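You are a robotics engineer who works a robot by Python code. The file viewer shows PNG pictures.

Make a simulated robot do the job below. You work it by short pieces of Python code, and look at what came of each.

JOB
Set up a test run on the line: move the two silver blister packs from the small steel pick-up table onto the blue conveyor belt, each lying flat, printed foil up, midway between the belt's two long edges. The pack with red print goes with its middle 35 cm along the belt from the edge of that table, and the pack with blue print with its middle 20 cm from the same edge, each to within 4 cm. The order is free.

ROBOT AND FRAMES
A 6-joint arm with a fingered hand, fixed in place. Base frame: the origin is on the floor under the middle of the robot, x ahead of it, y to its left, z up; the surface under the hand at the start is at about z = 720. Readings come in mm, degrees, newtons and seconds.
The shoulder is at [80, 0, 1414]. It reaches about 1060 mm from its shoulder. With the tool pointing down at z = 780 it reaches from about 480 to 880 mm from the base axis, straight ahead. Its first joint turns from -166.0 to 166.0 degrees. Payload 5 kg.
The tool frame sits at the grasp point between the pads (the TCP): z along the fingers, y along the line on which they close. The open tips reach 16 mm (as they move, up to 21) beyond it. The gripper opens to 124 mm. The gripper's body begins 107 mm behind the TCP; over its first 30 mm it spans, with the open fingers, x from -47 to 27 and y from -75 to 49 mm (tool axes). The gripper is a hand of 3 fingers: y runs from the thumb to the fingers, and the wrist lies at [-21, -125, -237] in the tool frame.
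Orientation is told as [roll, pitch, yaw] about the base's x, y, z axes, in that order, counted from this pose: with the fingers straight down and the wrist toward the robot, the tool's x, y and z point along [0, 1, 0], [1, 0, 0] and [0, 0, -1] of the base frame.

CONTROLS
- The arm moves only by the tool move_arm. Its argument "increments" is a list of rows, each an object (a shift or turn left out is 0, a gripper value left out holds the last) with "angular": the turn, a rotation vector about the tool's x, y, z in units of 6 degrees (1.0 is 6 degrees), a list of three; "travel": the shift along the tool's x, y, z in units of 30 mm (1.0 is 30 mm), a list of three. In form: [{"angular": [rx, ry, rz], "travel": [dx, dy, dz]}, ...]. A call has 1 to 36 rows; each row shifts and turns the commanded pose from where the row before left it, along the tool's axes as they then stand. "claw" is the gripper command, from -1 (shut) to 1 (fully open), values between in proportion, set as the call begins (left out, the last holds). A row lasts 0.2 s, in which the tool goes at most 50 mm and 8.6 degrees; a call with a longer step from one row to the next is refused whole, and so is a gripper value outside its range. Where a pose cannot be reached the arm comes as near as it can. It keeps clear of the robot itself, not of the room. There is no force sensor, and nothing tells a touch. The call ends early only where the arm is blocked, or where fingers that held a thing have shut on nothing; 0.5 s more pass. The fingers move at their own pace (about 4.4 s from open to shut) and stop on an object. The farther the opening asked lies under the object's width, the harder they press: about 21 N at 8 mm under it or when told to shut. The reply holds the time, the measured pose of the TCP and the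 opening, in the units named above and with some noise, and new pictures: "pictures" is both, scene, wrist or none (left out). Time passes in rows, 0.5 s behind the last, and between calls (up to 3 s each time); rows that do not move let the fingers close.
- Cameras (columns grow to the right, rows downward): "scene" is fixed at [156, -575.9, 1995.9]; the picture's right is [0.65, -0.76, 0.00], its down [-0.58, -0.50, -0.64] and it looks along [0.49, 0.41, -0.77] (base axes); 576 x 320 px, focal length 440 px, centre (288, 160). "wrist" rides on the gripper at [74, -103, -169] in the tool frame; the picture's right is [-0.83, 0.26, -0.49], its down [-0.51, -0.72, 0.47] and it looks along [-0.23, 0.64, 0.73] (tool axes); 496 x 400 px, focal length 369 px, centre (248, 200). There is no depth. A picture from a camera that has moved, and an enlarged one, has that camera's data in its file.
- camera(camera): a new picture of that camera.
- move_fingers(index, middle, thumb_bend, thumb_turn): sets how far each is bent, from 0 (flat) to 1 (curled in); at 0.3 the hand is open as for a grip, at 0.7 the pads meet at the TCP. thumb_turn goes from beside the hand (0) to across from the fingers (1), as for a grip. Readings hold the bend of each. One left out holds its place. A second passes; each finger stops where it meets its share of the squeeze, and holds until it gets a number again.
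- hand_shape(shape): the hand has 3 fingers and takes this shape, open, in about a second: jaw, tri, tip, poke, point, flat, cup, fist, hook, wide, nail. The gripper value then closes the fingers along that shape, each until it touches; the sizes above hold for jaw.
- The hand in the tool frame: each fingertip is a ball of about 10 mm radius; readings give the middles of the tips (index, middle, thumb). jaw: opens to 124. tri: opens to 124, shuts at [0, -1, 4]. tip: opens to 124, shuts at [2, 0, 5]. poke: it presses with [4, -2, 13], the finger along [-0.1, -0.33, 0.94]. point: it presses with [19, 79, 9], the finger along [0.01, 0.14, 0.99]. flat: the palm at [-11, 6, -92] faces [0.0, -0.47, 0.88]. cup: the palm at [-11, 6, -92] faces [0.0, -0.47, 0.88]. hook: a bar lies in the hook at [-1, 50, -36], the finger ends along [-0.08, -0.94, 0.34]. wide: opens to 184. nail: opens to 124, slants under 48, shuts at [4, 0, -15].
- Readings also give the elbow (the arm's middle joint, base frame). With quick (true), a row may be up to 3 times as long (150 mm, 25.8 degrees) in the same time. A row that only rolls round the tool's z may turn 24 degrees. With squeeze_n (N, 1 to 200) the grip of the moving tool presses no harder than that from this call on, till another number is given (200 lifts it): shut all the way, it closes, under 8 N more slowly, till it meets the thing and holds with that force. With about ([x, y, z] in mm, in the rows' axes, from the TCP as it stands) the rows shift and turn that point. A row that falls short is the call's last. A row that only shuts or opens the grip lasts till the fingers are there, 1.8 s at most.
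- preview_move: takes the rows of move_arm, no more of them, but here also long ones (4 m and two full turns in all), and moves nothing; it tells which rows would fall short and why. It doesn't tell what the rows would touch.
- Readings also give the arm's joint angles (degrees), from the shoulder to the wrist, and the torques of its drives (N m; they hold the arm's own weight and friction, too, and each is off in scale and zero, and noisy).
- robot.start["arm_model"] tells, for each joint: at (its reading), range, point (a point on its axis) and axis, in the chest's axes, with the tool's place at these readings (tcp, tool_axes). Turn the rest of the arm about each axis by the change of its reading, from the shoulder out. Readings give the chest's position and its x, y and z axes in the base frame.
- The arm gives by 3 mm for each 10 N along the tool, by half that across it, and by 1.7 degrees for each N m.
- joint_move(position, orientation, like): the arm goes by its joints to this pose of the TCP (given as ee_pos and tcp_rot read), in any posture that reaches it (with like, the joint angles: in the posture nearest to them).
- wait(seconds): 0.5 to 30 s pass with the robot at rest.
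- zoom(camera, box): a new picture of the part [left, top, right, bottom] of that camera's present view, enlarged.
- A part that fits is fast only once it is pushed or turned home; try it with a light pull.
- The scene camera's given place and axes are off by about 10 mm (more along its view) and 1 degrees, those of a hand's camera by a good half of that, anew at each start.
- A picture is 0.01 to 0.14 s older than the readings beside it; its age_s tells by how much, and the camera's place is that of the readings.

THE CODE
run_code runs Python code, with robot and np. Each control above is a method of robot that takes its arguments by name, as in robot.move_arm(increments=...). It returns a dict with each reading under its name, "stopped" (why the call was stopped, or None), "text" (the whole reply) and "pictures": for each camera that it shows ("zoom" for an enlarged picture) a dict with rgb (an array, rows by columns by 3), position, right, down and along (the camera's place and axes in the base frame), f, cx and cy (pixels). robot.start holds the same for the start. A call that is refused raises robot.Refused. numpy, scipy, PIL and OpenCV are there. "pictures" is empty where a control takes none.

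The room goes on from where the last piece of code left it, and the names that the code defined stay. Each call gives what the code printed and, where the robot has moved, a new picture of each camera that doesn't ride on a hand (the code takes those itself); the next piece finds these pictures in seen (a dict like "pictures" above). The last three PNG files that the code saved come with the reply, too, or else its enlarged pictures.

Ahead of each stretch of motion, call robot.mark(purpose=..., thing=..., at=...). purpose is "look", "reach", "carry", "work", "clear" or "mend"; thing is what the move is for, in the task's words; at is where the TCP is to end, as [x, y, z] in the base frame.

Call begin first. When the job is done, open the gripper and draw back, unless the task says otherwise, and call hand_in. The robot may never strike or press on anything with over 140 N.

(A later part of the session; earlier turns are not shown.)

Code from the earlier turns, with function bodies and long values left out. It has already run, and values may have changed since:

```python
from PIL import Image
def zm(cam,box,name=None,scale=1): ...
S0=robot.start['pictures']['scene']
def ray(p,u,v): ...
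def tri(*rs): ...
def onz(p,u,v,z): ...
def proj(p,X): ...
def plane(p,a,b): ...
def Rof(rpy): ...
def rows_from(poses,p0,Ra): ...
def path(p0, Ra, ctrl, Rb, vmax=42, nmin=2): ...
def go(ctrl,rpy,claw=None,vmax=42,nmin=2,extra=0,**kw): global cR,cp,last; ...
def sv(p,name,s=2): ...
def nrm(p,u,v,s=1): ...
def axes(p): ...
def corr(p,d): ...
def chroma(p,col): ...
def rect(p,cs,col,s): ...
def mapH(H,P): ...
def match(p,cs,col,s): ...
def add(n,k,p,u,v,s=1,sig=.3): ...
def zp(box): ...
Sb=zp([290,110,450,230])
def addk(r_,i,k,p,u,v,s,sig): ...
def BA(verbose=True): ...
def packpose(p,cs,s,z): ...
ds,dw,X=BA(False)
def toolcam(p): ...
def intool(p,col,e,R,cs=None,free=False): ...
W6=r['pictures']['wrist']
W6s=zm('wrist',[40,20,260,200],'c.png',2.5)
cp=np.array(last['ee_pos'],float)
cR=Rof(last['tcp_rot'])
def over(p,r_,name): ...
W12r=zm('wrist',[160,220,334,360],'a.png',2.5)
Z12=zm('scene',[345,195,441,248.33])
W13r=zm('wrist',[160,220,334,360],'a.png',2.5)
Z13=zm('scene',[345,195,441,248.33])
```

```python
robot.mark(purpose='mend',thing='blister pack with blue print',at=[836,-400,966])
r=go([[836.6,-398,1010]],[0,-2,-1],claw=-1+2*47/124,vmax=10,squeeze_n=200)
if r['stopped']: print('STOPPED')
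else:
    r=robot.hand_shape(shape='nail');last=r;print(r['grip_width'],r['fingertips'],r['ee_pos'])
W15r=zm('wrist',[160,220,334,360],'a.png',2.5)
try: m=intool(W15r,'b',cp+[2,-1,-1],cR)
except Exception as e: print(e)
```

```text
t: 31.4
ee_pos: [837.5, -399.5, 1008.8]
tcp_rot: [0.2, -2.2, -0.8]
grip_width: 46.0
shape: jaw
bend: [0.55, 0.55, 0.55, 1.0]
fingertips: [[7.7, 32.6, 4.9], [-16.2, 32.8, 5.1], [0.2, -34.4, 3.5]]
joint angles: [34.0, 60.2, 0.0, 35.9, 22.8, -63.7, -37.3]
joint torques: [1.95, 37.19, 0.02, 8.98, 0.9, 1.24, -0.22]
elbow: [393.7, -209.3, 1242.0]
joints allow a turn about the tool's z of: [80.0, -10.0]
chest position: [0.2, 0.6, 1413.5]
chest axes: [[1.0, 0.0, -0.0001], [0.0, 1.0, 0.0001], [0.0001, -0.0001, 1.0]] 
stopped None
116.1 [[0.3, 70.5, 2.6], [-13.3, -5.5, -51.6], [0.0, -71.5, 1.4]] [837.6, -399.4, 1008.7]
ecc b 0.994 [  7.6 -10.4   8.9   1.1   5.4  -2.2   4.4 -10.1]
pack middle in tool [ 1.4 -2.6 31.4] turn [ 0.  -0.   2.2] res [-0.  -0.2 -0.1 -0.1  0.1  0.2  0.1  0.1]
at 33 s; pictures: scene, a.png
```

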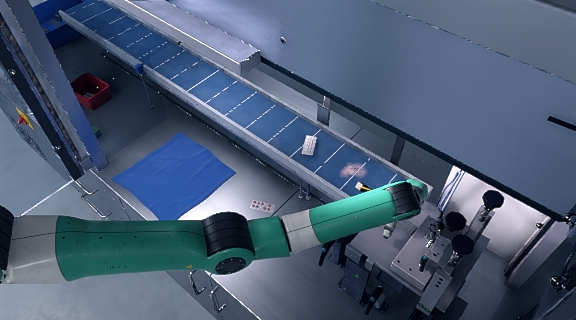

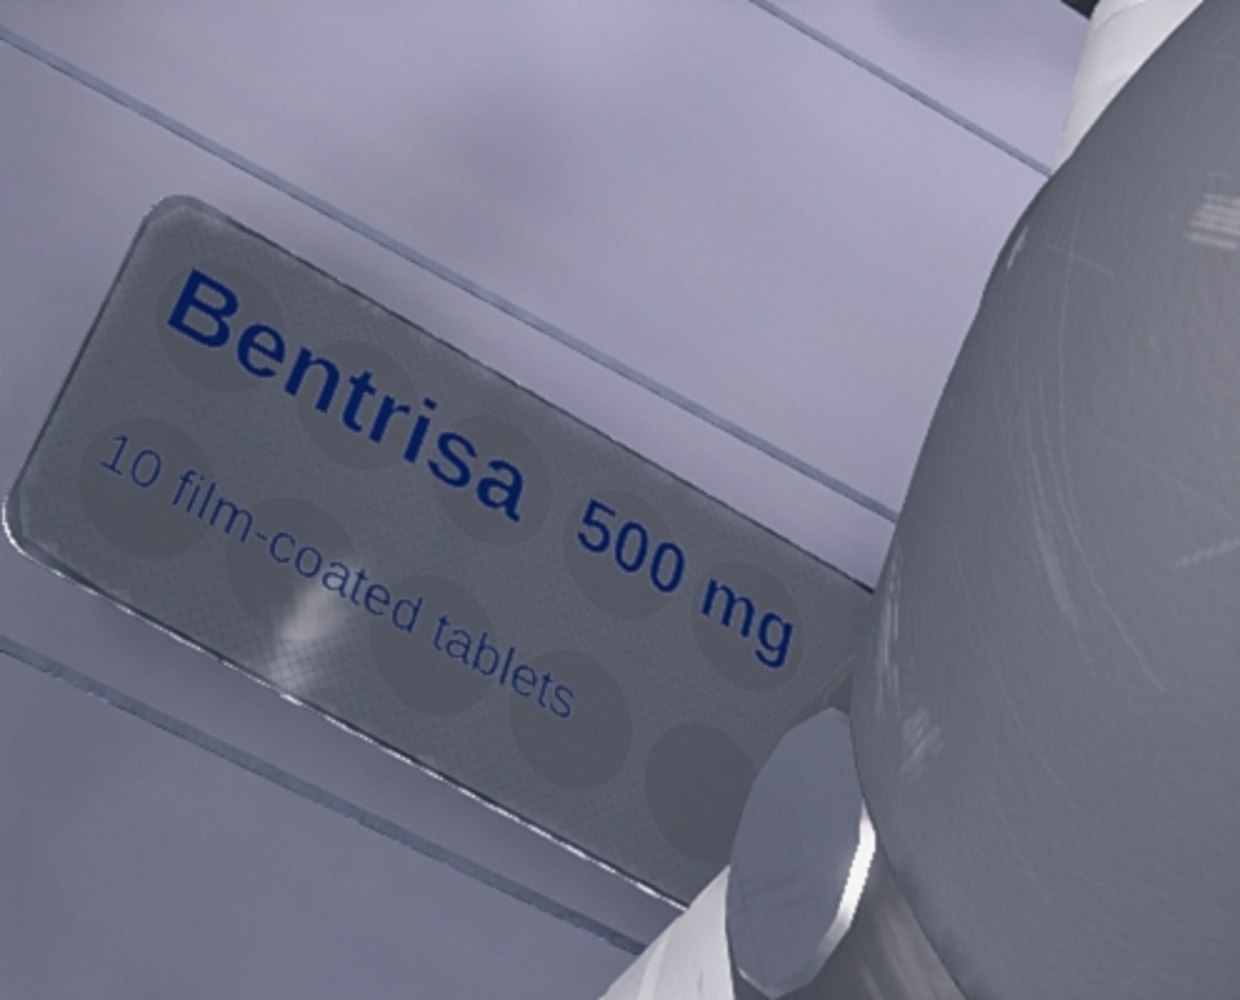

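```python
G=np.array([837.8,-398.9,966.6]);rpyG=[0,-2,-3]
pv=robot.preview_move(increments=rows_from(path(cp,cR,[G],Rof(rpyG),9),cp,cR))['text'];print(pv)
if pv.startswith('every'):
    r=go([[837.8,-398.9,1000]],rpyG,claw=-1+2*47/124,nmin=14)
    if abs(r['grip_width']-47)<2 and max(r['fingertips'][0][2],r['fingertips'][2][2])<-12:
        r=go([G],rpyG,vmax=10)
    W16r=zm('wrist',[170,210,344,350],'a.png',2.5)
    try: m=intool(W16r,'b',cp+[2,-0.5,-1],Rof([0,-2,-0.8]))
    except Exception as e: print(e)
    Z16=zm('scene',[340,185,470,257],'b.png',2)
```

```text
every row is in reach
fingertips at the last pose, as now bent (base frame): [[907.0, -403.0, 966.0], [831.0, -412.0, 1023.0], [766.0, -396.0, 961.0]]
t: 39.4
ee_pos: [836.5, -398.9, 999.6]
tcp_rot: [0.1, -2.2, -2.8]
grip_width: 48.1
shape: nail
bend: [0.65, 0.93, 0.44, 1.0]
fingertips: [[2.5, 32.9, -15.3], [-12.8, -3.8, -57.2], [2.8, -34.3, -16.1]]
joint angles: [33.7, 59.4, 0.0, 36.0, 21.6, -62.3, -35.2]
joint torques: [1.65, 36.58, -0.26, 8.65, 0.88, 1.33, -0.17]
elbow: [393.5, -207.8, 1236.5]
joints allow a turn about the tool's z of: [80.0, -10.0]
chest position: [0.2, 0.6, 1413.5]
chest axes: [[1.0, 0.0, 0.0], [0.0, 1.0, 0.0], [0.0, 0.0, 1.0]] 
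stopped None
t: 41.1
ee_pos: [836.6, -401.2, 965.8]
tcp_rot: [0.3, -2.0, -3.3]
grip_width: 48.1
shape: nail
bend: [0.65, 0.93, 0.44, 1.0]
fingertips: [[2.5, 32.9, -15.3], [-12.8, -3.8, -57.2], [2.8, -34.3, -16.1]]
joint angles: [33.7, 60.5, 0.0, 28.6, 22.8, -56.3, -37.4]
joint torques: [2.19, 37.17, -0.09, 8.56, 0.92, 1.19, -0.22]
elbow: [396.2, -210.9, 1241.1]
joints allow a turn about the tool's z of: [70.0, 0.0]
chest position: [0.2, 0.6, 1413.5]
chest axes: [[1.0, 0.0, -0.0001], [0.0, 1.0, 0.0001], [0.0001, -0.0001, 1.0]] 
stopped None
ecc b 0.961 [-0.4 -2.7  0.6 -5.3  0.6 -4.2 -0.  -2.3]
pack middle in tool [  2.7  -1.8 -11.1] turn [-0.  -0.  -0.5] res [-0.1 -0.  -0.1  0.   0.1  0.   0.1 -0. ]
at 41 s; pictures: scene, a.png, b.png
```

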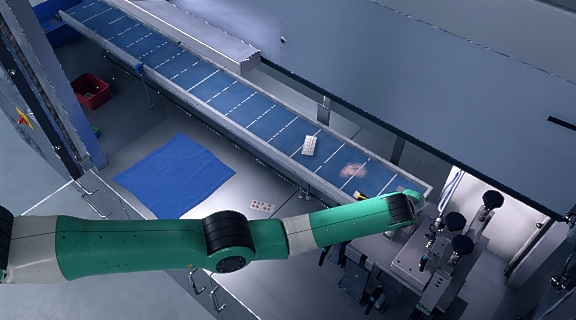

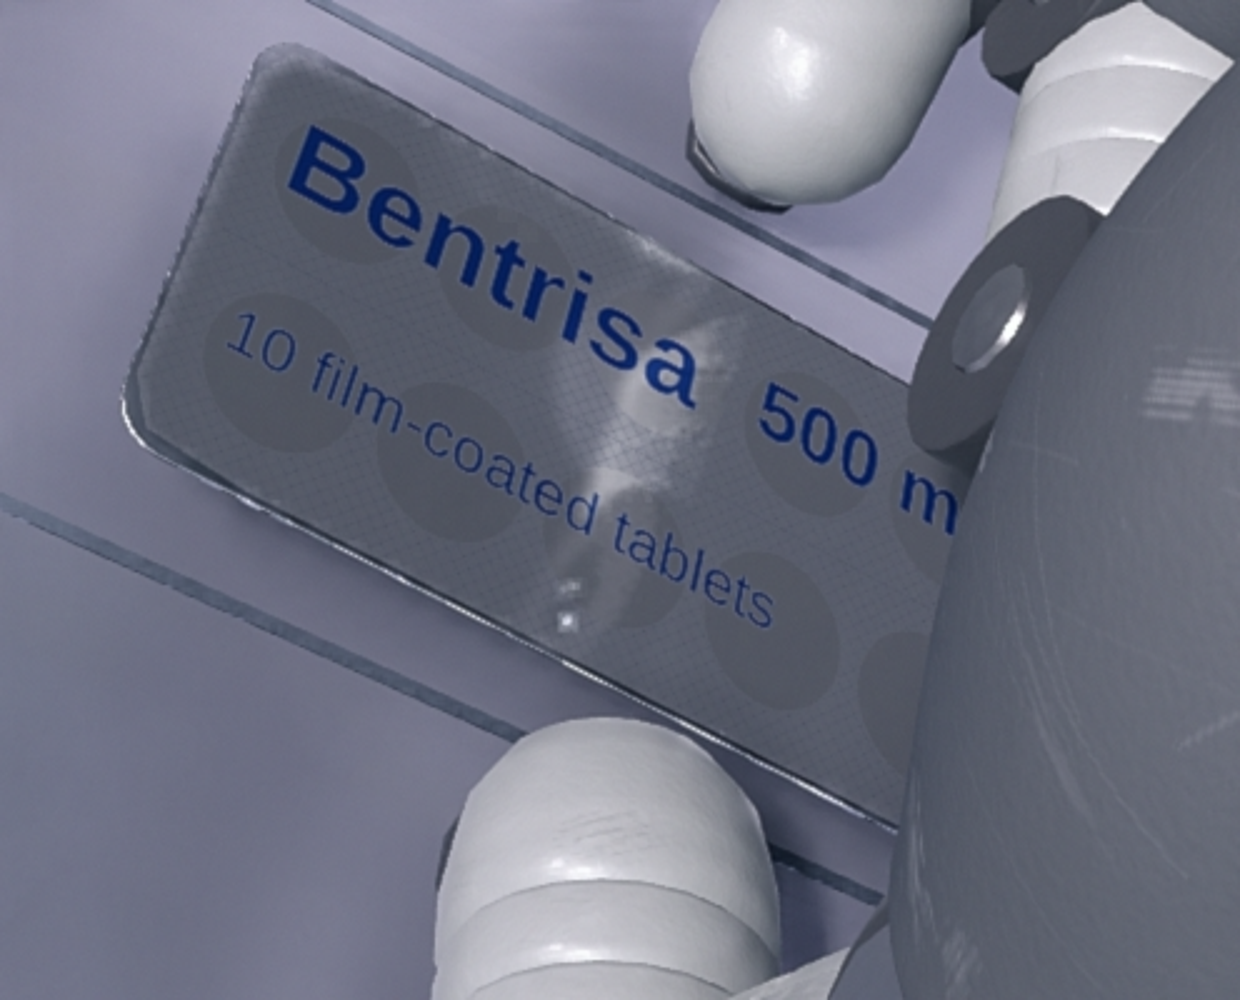

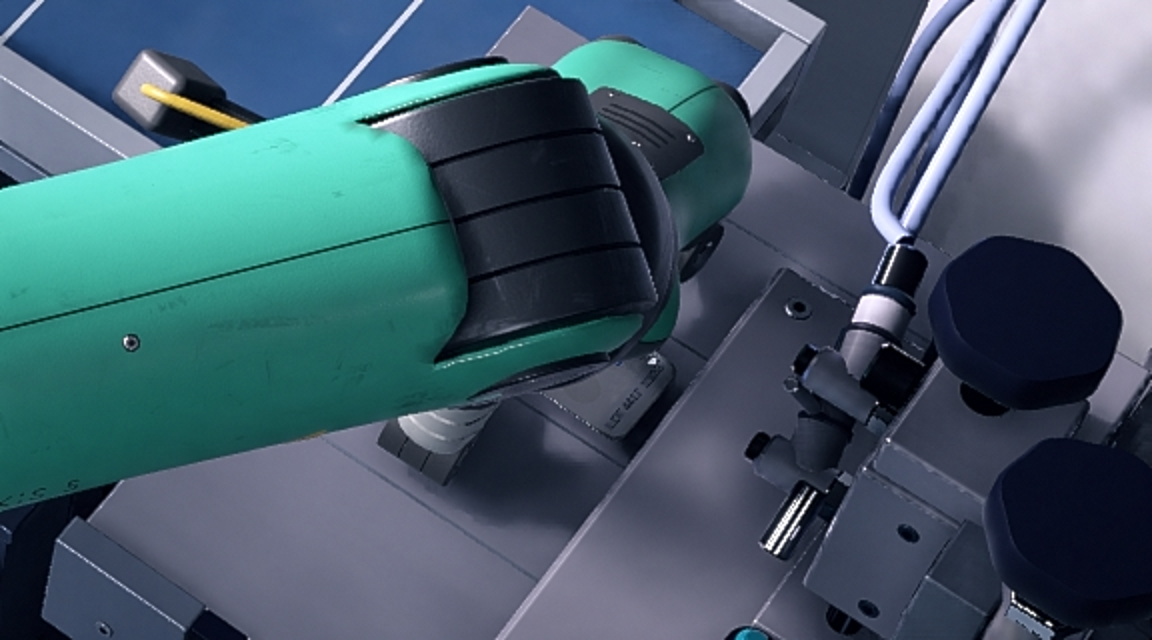

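```python
add('B5','w',W6s,685,554,2.5,.8);add('B5','s',Sb,193,35,2)
ds2,dw2,X2=BA(False);print(X2['T3'],X2['B5'])
for z in (924,925,926,927):
    a=[onz(corr(W6,dw),u/3,v/3,z)[1] for u,v in ((30,88),(484,360),(8,1088),(1416,945))];print(z,np.diff(a))
WP=np.array([(838,-398.5,972),(842,-390,978),(853,-368,981),(870,-333,981),(889,-292,979),(905,-252,968),(917,-214,951),(925,-179,937),(929,-152,930),(930.3,-136,926.5),(930.5,-131.3,924.3),(930.5,-131,922.4)])
CP=[(p,Rof([0,-2,-3+2*min(1,max(0,(i-1)/8))])) for i,p in enumerate(WP)]
print(robot.preview_move(increments=rows_from(CP,cp,cR))['text'])
r=robot.move_arm(increments=[{'travel':[0,0,0]}],claw=-1,squeeze_n=5,pictures='none');last=r;print(r['text'],r['stopped'])
W17r=zm('wrist',[170,210,344,350],'a.png',2.5)
try: m=intool(W17r,'b',cp+[3,-0.5,0],Rof([0,-2,-0.8]))
except Exception as e: print(e)
```

```text
cost 24.566930651325293 80 [  5.5    5.44 -16.94   0.27  -0.44   0.19  -1.86  -1.66   4.07   0.33
  -0.14   0.06] [3.19 2.74 1.93 0.12 0.14 0.07 0.49 0.48 1.27 0.07 0.08 0.09] [ 0.04  0.42  0.43 -0.07 -0.48 -1.07 -0.04  0.74  0.09  0.22  0.26  0.41
  0.52 -0.4 ]
[ 763.9 -333.2  968.4] [1012.9  111.8  926.1]
924 [-100.8   -0.2 -300.8]
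925 [-100.3   -0.2 -299.2]
926 [ -99.7   -0.2 -297.5]
927 [ -99.2   -0.2 -295.9]
every row is in reach
fingertips at the last pose, as now bent (base frame): [[963.0, -130.0, 939.0], [924.0, -145.0, 979.0], [896.0, -128.0, 937.0]]
t: 42.6
ee_pos: [836.3, -400.5, 968.4]
tcp_rot: [0.2, -2.0, -3.3]
grip_width: 26.3
shape: nail
bend: [0.72, 0.96, 0.5, 1.0]
fingertips: [[4.6, 21.5, -14.4], [-12.7, -4.6, -63.0], [2.8, -25.0, -17.0]]
joint angles: [33.7, 60.6, 0.0, 28.7, 22.7, -56.5, -37.4]
joint torques: [2.07, 34.41, 0.07, 7.45, 0.6, 0.96, -0.12]
elbow: [396.2, -210.9, 1241.1]
joints allow a turn about the tool's z of: [70.0, 0.0]
chest position: [-0.0, 0.7, 1413.5]
chest axes: [[1.0, 0.0, 0.0001], [0.0, 1.0, 0.0], [-0.0001, 0.0, 1.0]] None
ecc b 0.95 [-3.4  2.7 -3.8 -3.  -3.1 -2.4 -2.8  1.4]
pack middle in tool [ 3.  -2.8 -9.1] turn [ 0.  -0.  -0.9] res [ 0.1 -0.7 -0.4 -0.4  0.   0.7  0.3  0.4]
at 43 s; pictures: scene, a.png
```

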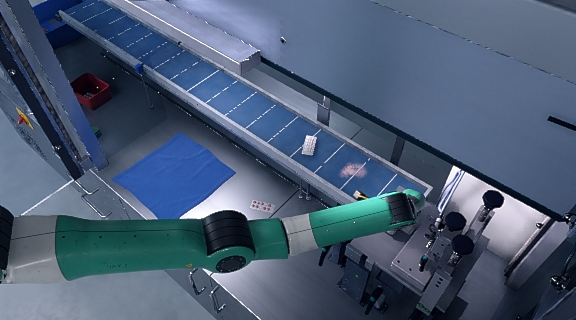

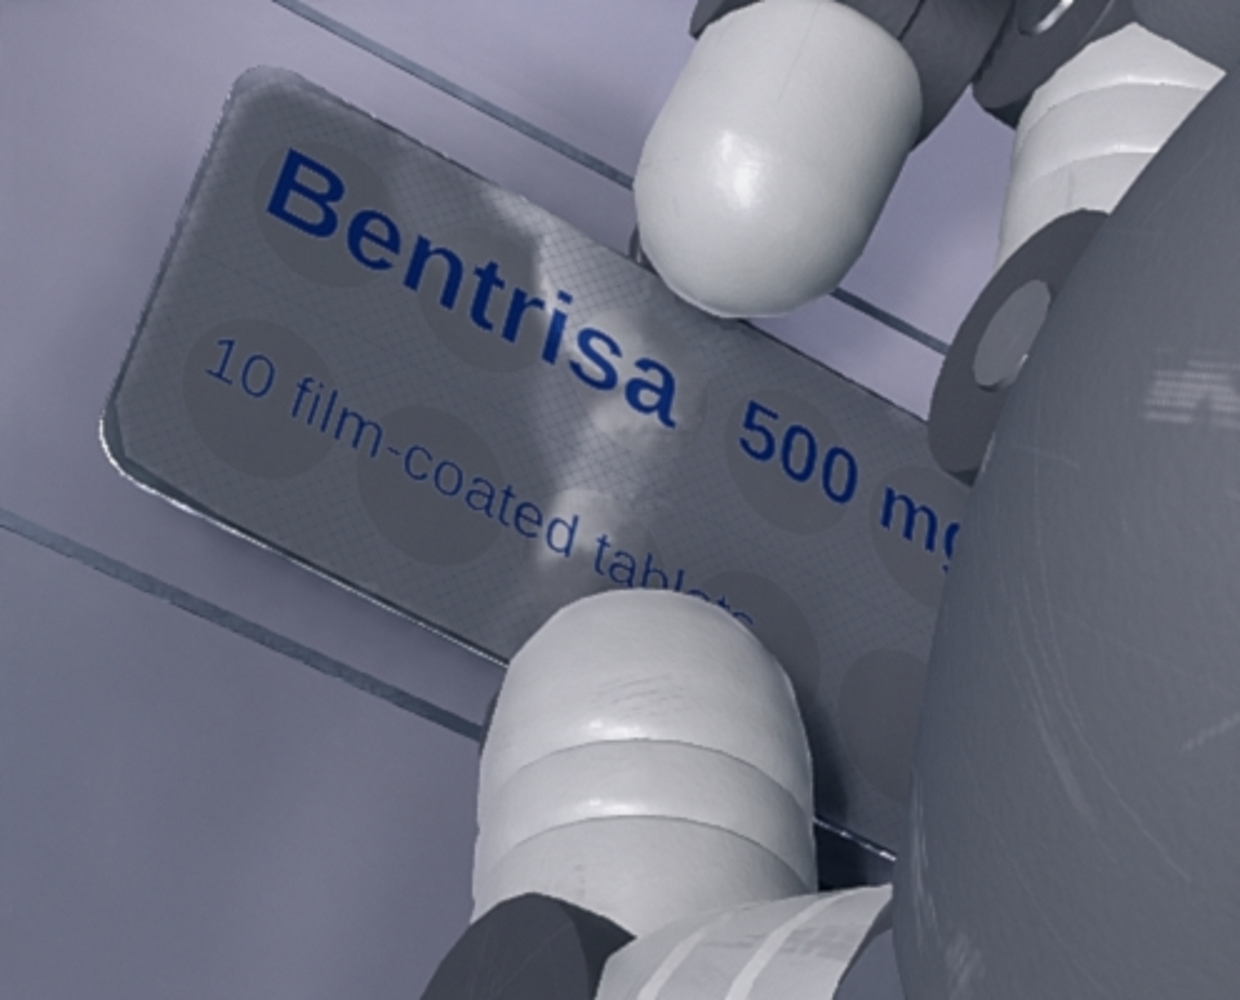

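```python
WP=np.array([(838,-398.5,974),(842,-390,980),(853,-368,982),(870,-333,982),(889,-292,980),(905,-252,969),(917,-214,952),(925,-179,939),(929,-152,932),(930.3,-136,928.5),(930.5,-131.3,926.3),(930.5,-131,924.0)])
CP=[(p,Rof([0,-2,-3+2*min(1,max(0,(i-1)/8))])) for i,p in enumerate(WP)]
robot.mark(purpose='carry',thing='blister pack with blue print',at=[930,-132,924])
r=robot.move_arm(increments=rows_from(CP,cp,cR),pictures='none');last=r;print(r['text'],r['stopped'])
if r['stopped']: cp=np.array(r['ee_pos'],float);cR=Rof(r['tcp_rot'])
else: cp,cR=CP[-1]
W18r=zm('wrist',[170,210,344,350],'a.png',2.5)
Z18=zm('scene',[290,130,386,183.33],'b.png',2)
```

```text
t: 45.3
ee_pos: [931.3, -133.4, 927.0]
tcp_rot: [0.2, -2.2, -1.1]
grip_width: 25.3
shape: nail
bend: [0.72, 0.99, 0.5, 1.0]
fingertips: [[4.6, 21.5, -14.4], [-13.1, -4.1, -67.5], [2.8, -25.0, -17.0]]
joint angles: [12.0, 56.3, 0.0, 30.9, 9.3, -48.9, -14.6]
joint torques: [1.05, 33.99, -0.3, 7.65, 0.58, 1.3, -0.21]
elbow: [437.9, -78.7, 1216.8]
joints allow a turn about the tool's z of: [40.0, -10.0]
chest position: [-0.2, 0.6, 1413.5]
chest axes: [[1.0, 0.0, 0.0003], [0.0, 1.0, 0.0], [-0.0003, 0.0, 1.0]] None
at 45 s; pictures: scene, a.png, b.png
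```

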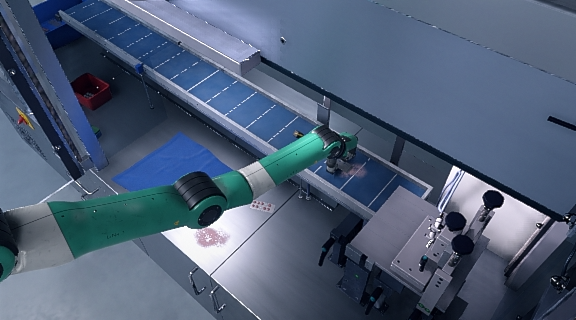

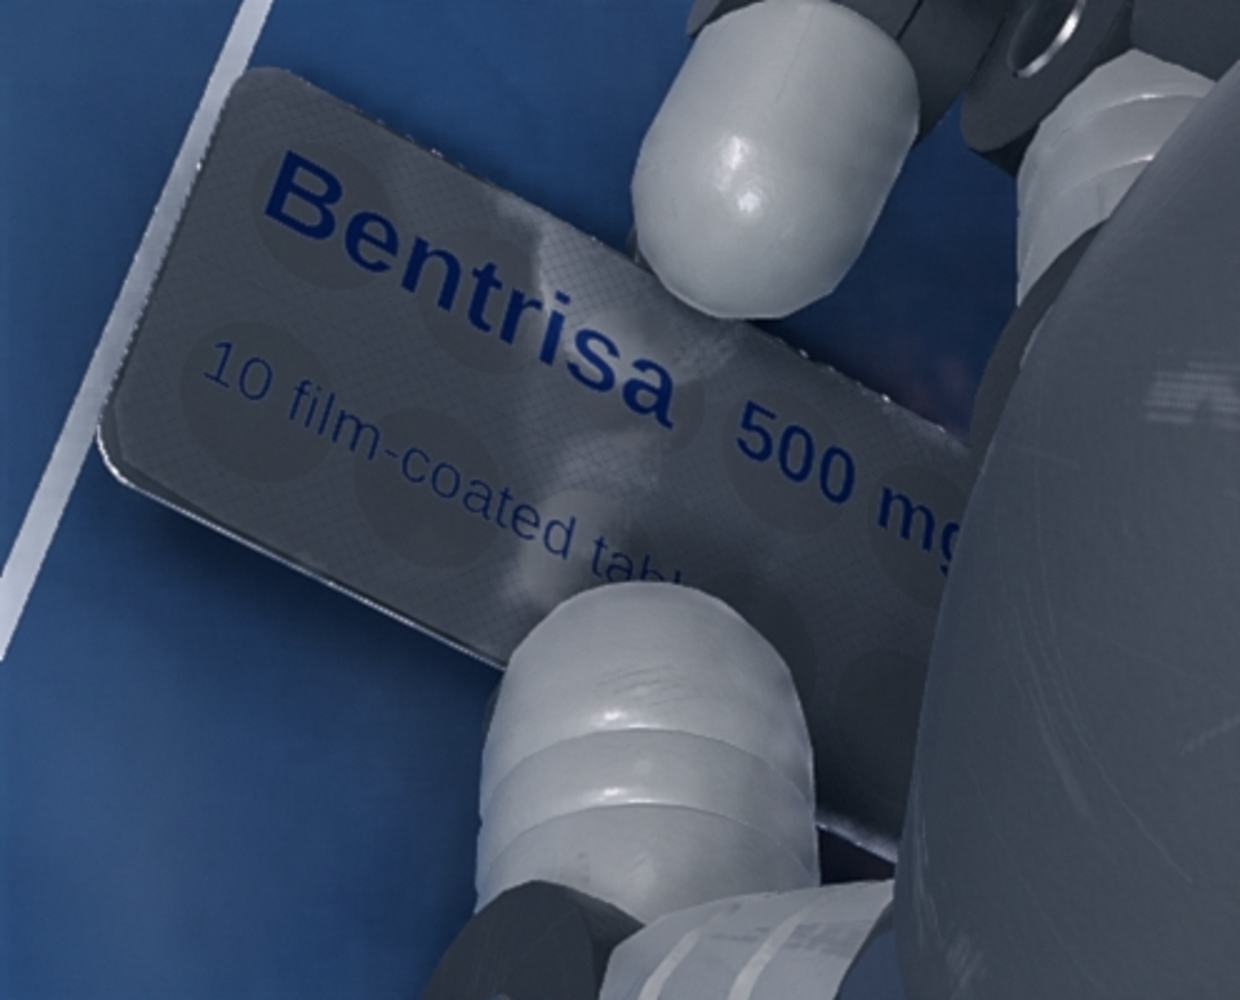

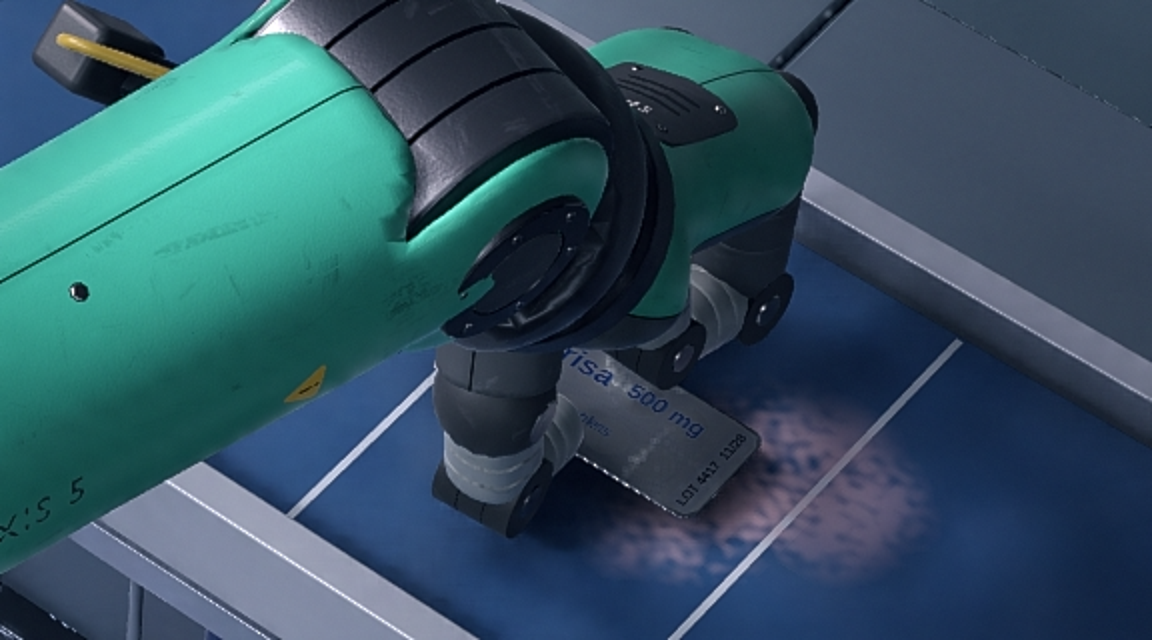

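```python
robot.mark(purpose='clear',thing='blister pack with blue print',at=[800,-60,1130])
zs=[924.6,925.4,926.2,927,930,938,950]
PS=[(np.array([930.5,-131,z]),cR) for z in zs]
r=robot.move_arm(increments=rows_from(PS,cp,cR),claw=-1+2*45/124,pictures='none');print(r['grip_width'],r['ee_pos'],r['stopped'])
cp,cR=PS[-1]
if not r['stopped']:
    r=go([[928,-130,1060],[800,-60,1130]],[0,0,0],claw=1,vmax=32)
ZF=zm('scene',[280,125,400,191.67],'a.png',2)
WF=robot.camera(camera='wrist')['pictures']['wrist'];sv(WF,'b.png',3)
```

```text
43.8 [930.4, -132.0, 948.7] None
t: 50.6
ee_pos: [799.1, -62.3, 1129.5]
tcp_rot: [0.0, 0.0, 0.1]
grip_width: 123.5
shape: nail
bend: [0.3, 0.93, 0.3, 0.97]
fingertips: [[-0.1, 71.3, 3.4], [-12.6, -4.3, -56.0], [-0.2, -73.7, 1.9]]
joint angles: [8.0, 42.7, 0.0, 92.1, 5.0, -97.9, -5.7]
joint torques: [2.22, 30.53, -0.11, 6.83, 0.36, 1.41, -0.15]
elbow: [387.5, -42.2, 1136.4]
joints allow a turn about the tool's z of: [80.0, -100.0]
chest position: [0.2, 0.6, 1413.5]
chest axes: [[1.0, 0.0, -0.0001], [0.0, 1.0, 0.0001], [0.0001, -0.0001, 1.0]] 
stopped None
at 51 s; pictures: scene, a.png, b.png
```

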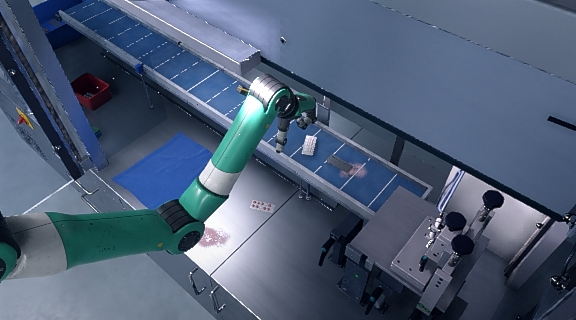

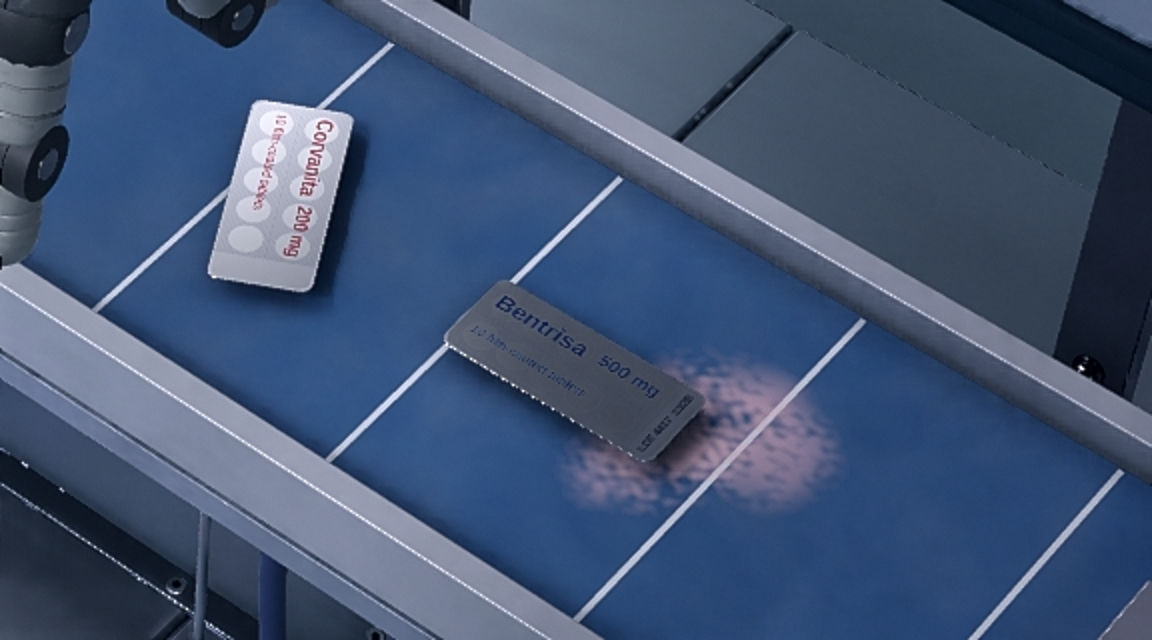

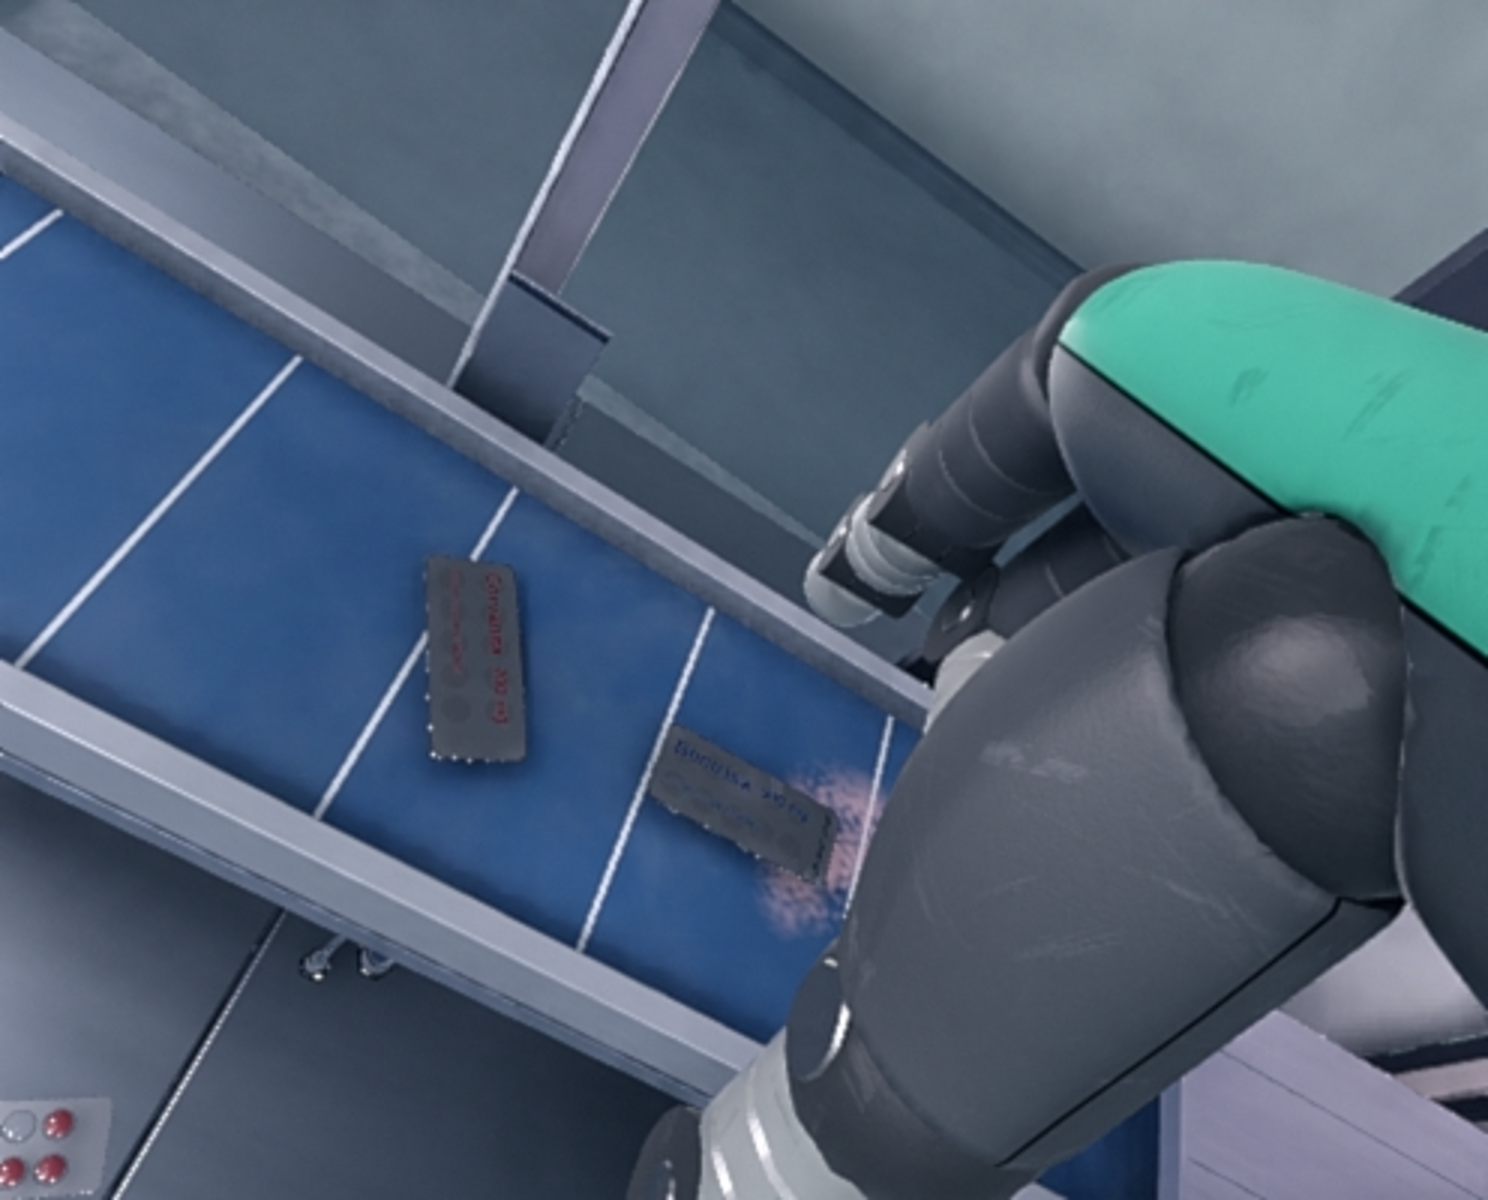

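```python
sF=corr(ZF,ds2);wF=corr(WF,dw2)
edge=[onz(wF,1182/3,1100/3,969)[1],onz(wF,1182/3,1195/3,969)[1],onz(sF,1148/2,583/2,969)[1]];print('edge y',np.array(edge))
near=onz(wF,318/3,818/3,940)[0];far=onz(wF,516/3,488/3,926)[0];print('belt x',near,far,(near+far)/2)
for n,cs,cw in (('red',[(356,113),(311,295),(206,277),(254,98)],[(515,564),(527,763),(430,760),(426,555)]),('blue',[(500,277),(709,399),(652,465),(441,340)],[(675,724),(840,811),(821,884),(648,794)])):
    P=np.array([tri(ray(sF,a[0]/2,a[1]/2),ray(wF,b[0]/3,b[1]/3))[0] for a,b in zip(cs,cw)])
    print(n,P.mean(0),'corner z',P[:,2],'from edge',P.mean(0)[1]-np.mean(edge),'off midline',P.mean(0)[0]-(near+far)/2)
SF=robot.camera(camera='scene')['pictures']['scene']
Image.fromarray(np.vstack([S0['rgb'],SF['rgb']])).resize((1152,1280),Image.BICUBIC).save('a.png')
```

```text
edge y [-326.2 -326.6 -330.4]
belt x 840.1303342836817 1011.8683492173318 925.9993417505068
red [927.3  -6.9 930.7] corner z [930.3 929.8 931.3 931.6] from edge 320.84653388443604 off midline 1.2583336614566178
blue [ 928.6 -130.   931.2] corner z [934.4 930.3 928.  932.3] from edge 197.7589931203027 off midline 2.635904198348726
at 51 s; pictures: a.png
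```

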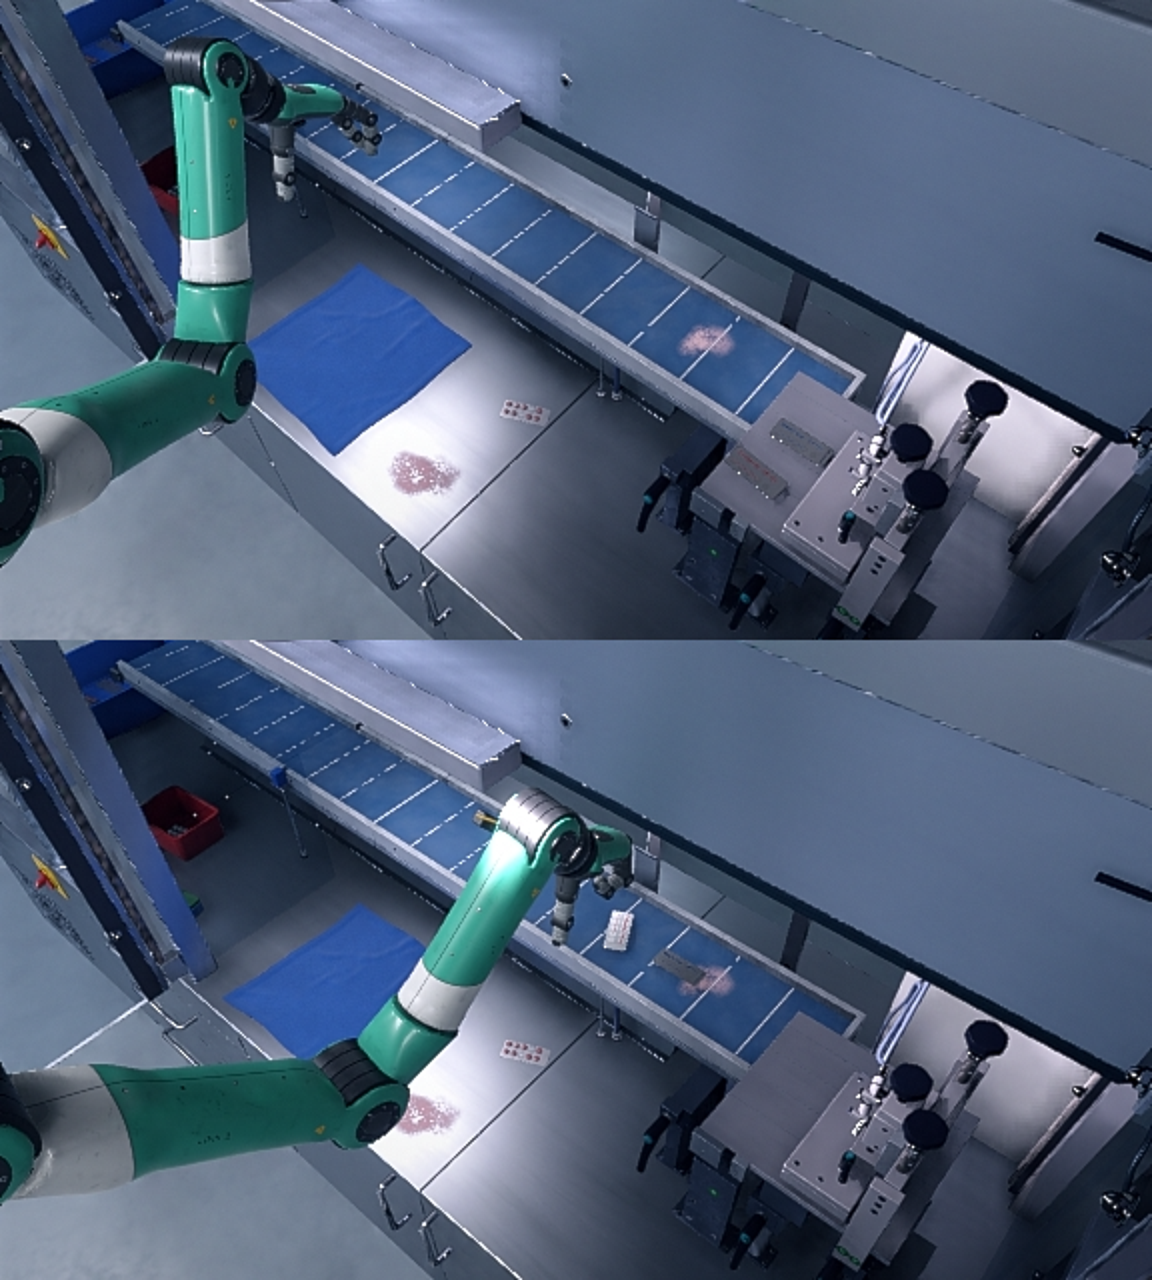

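Request:
hand_in()

```text
Handed in.
```

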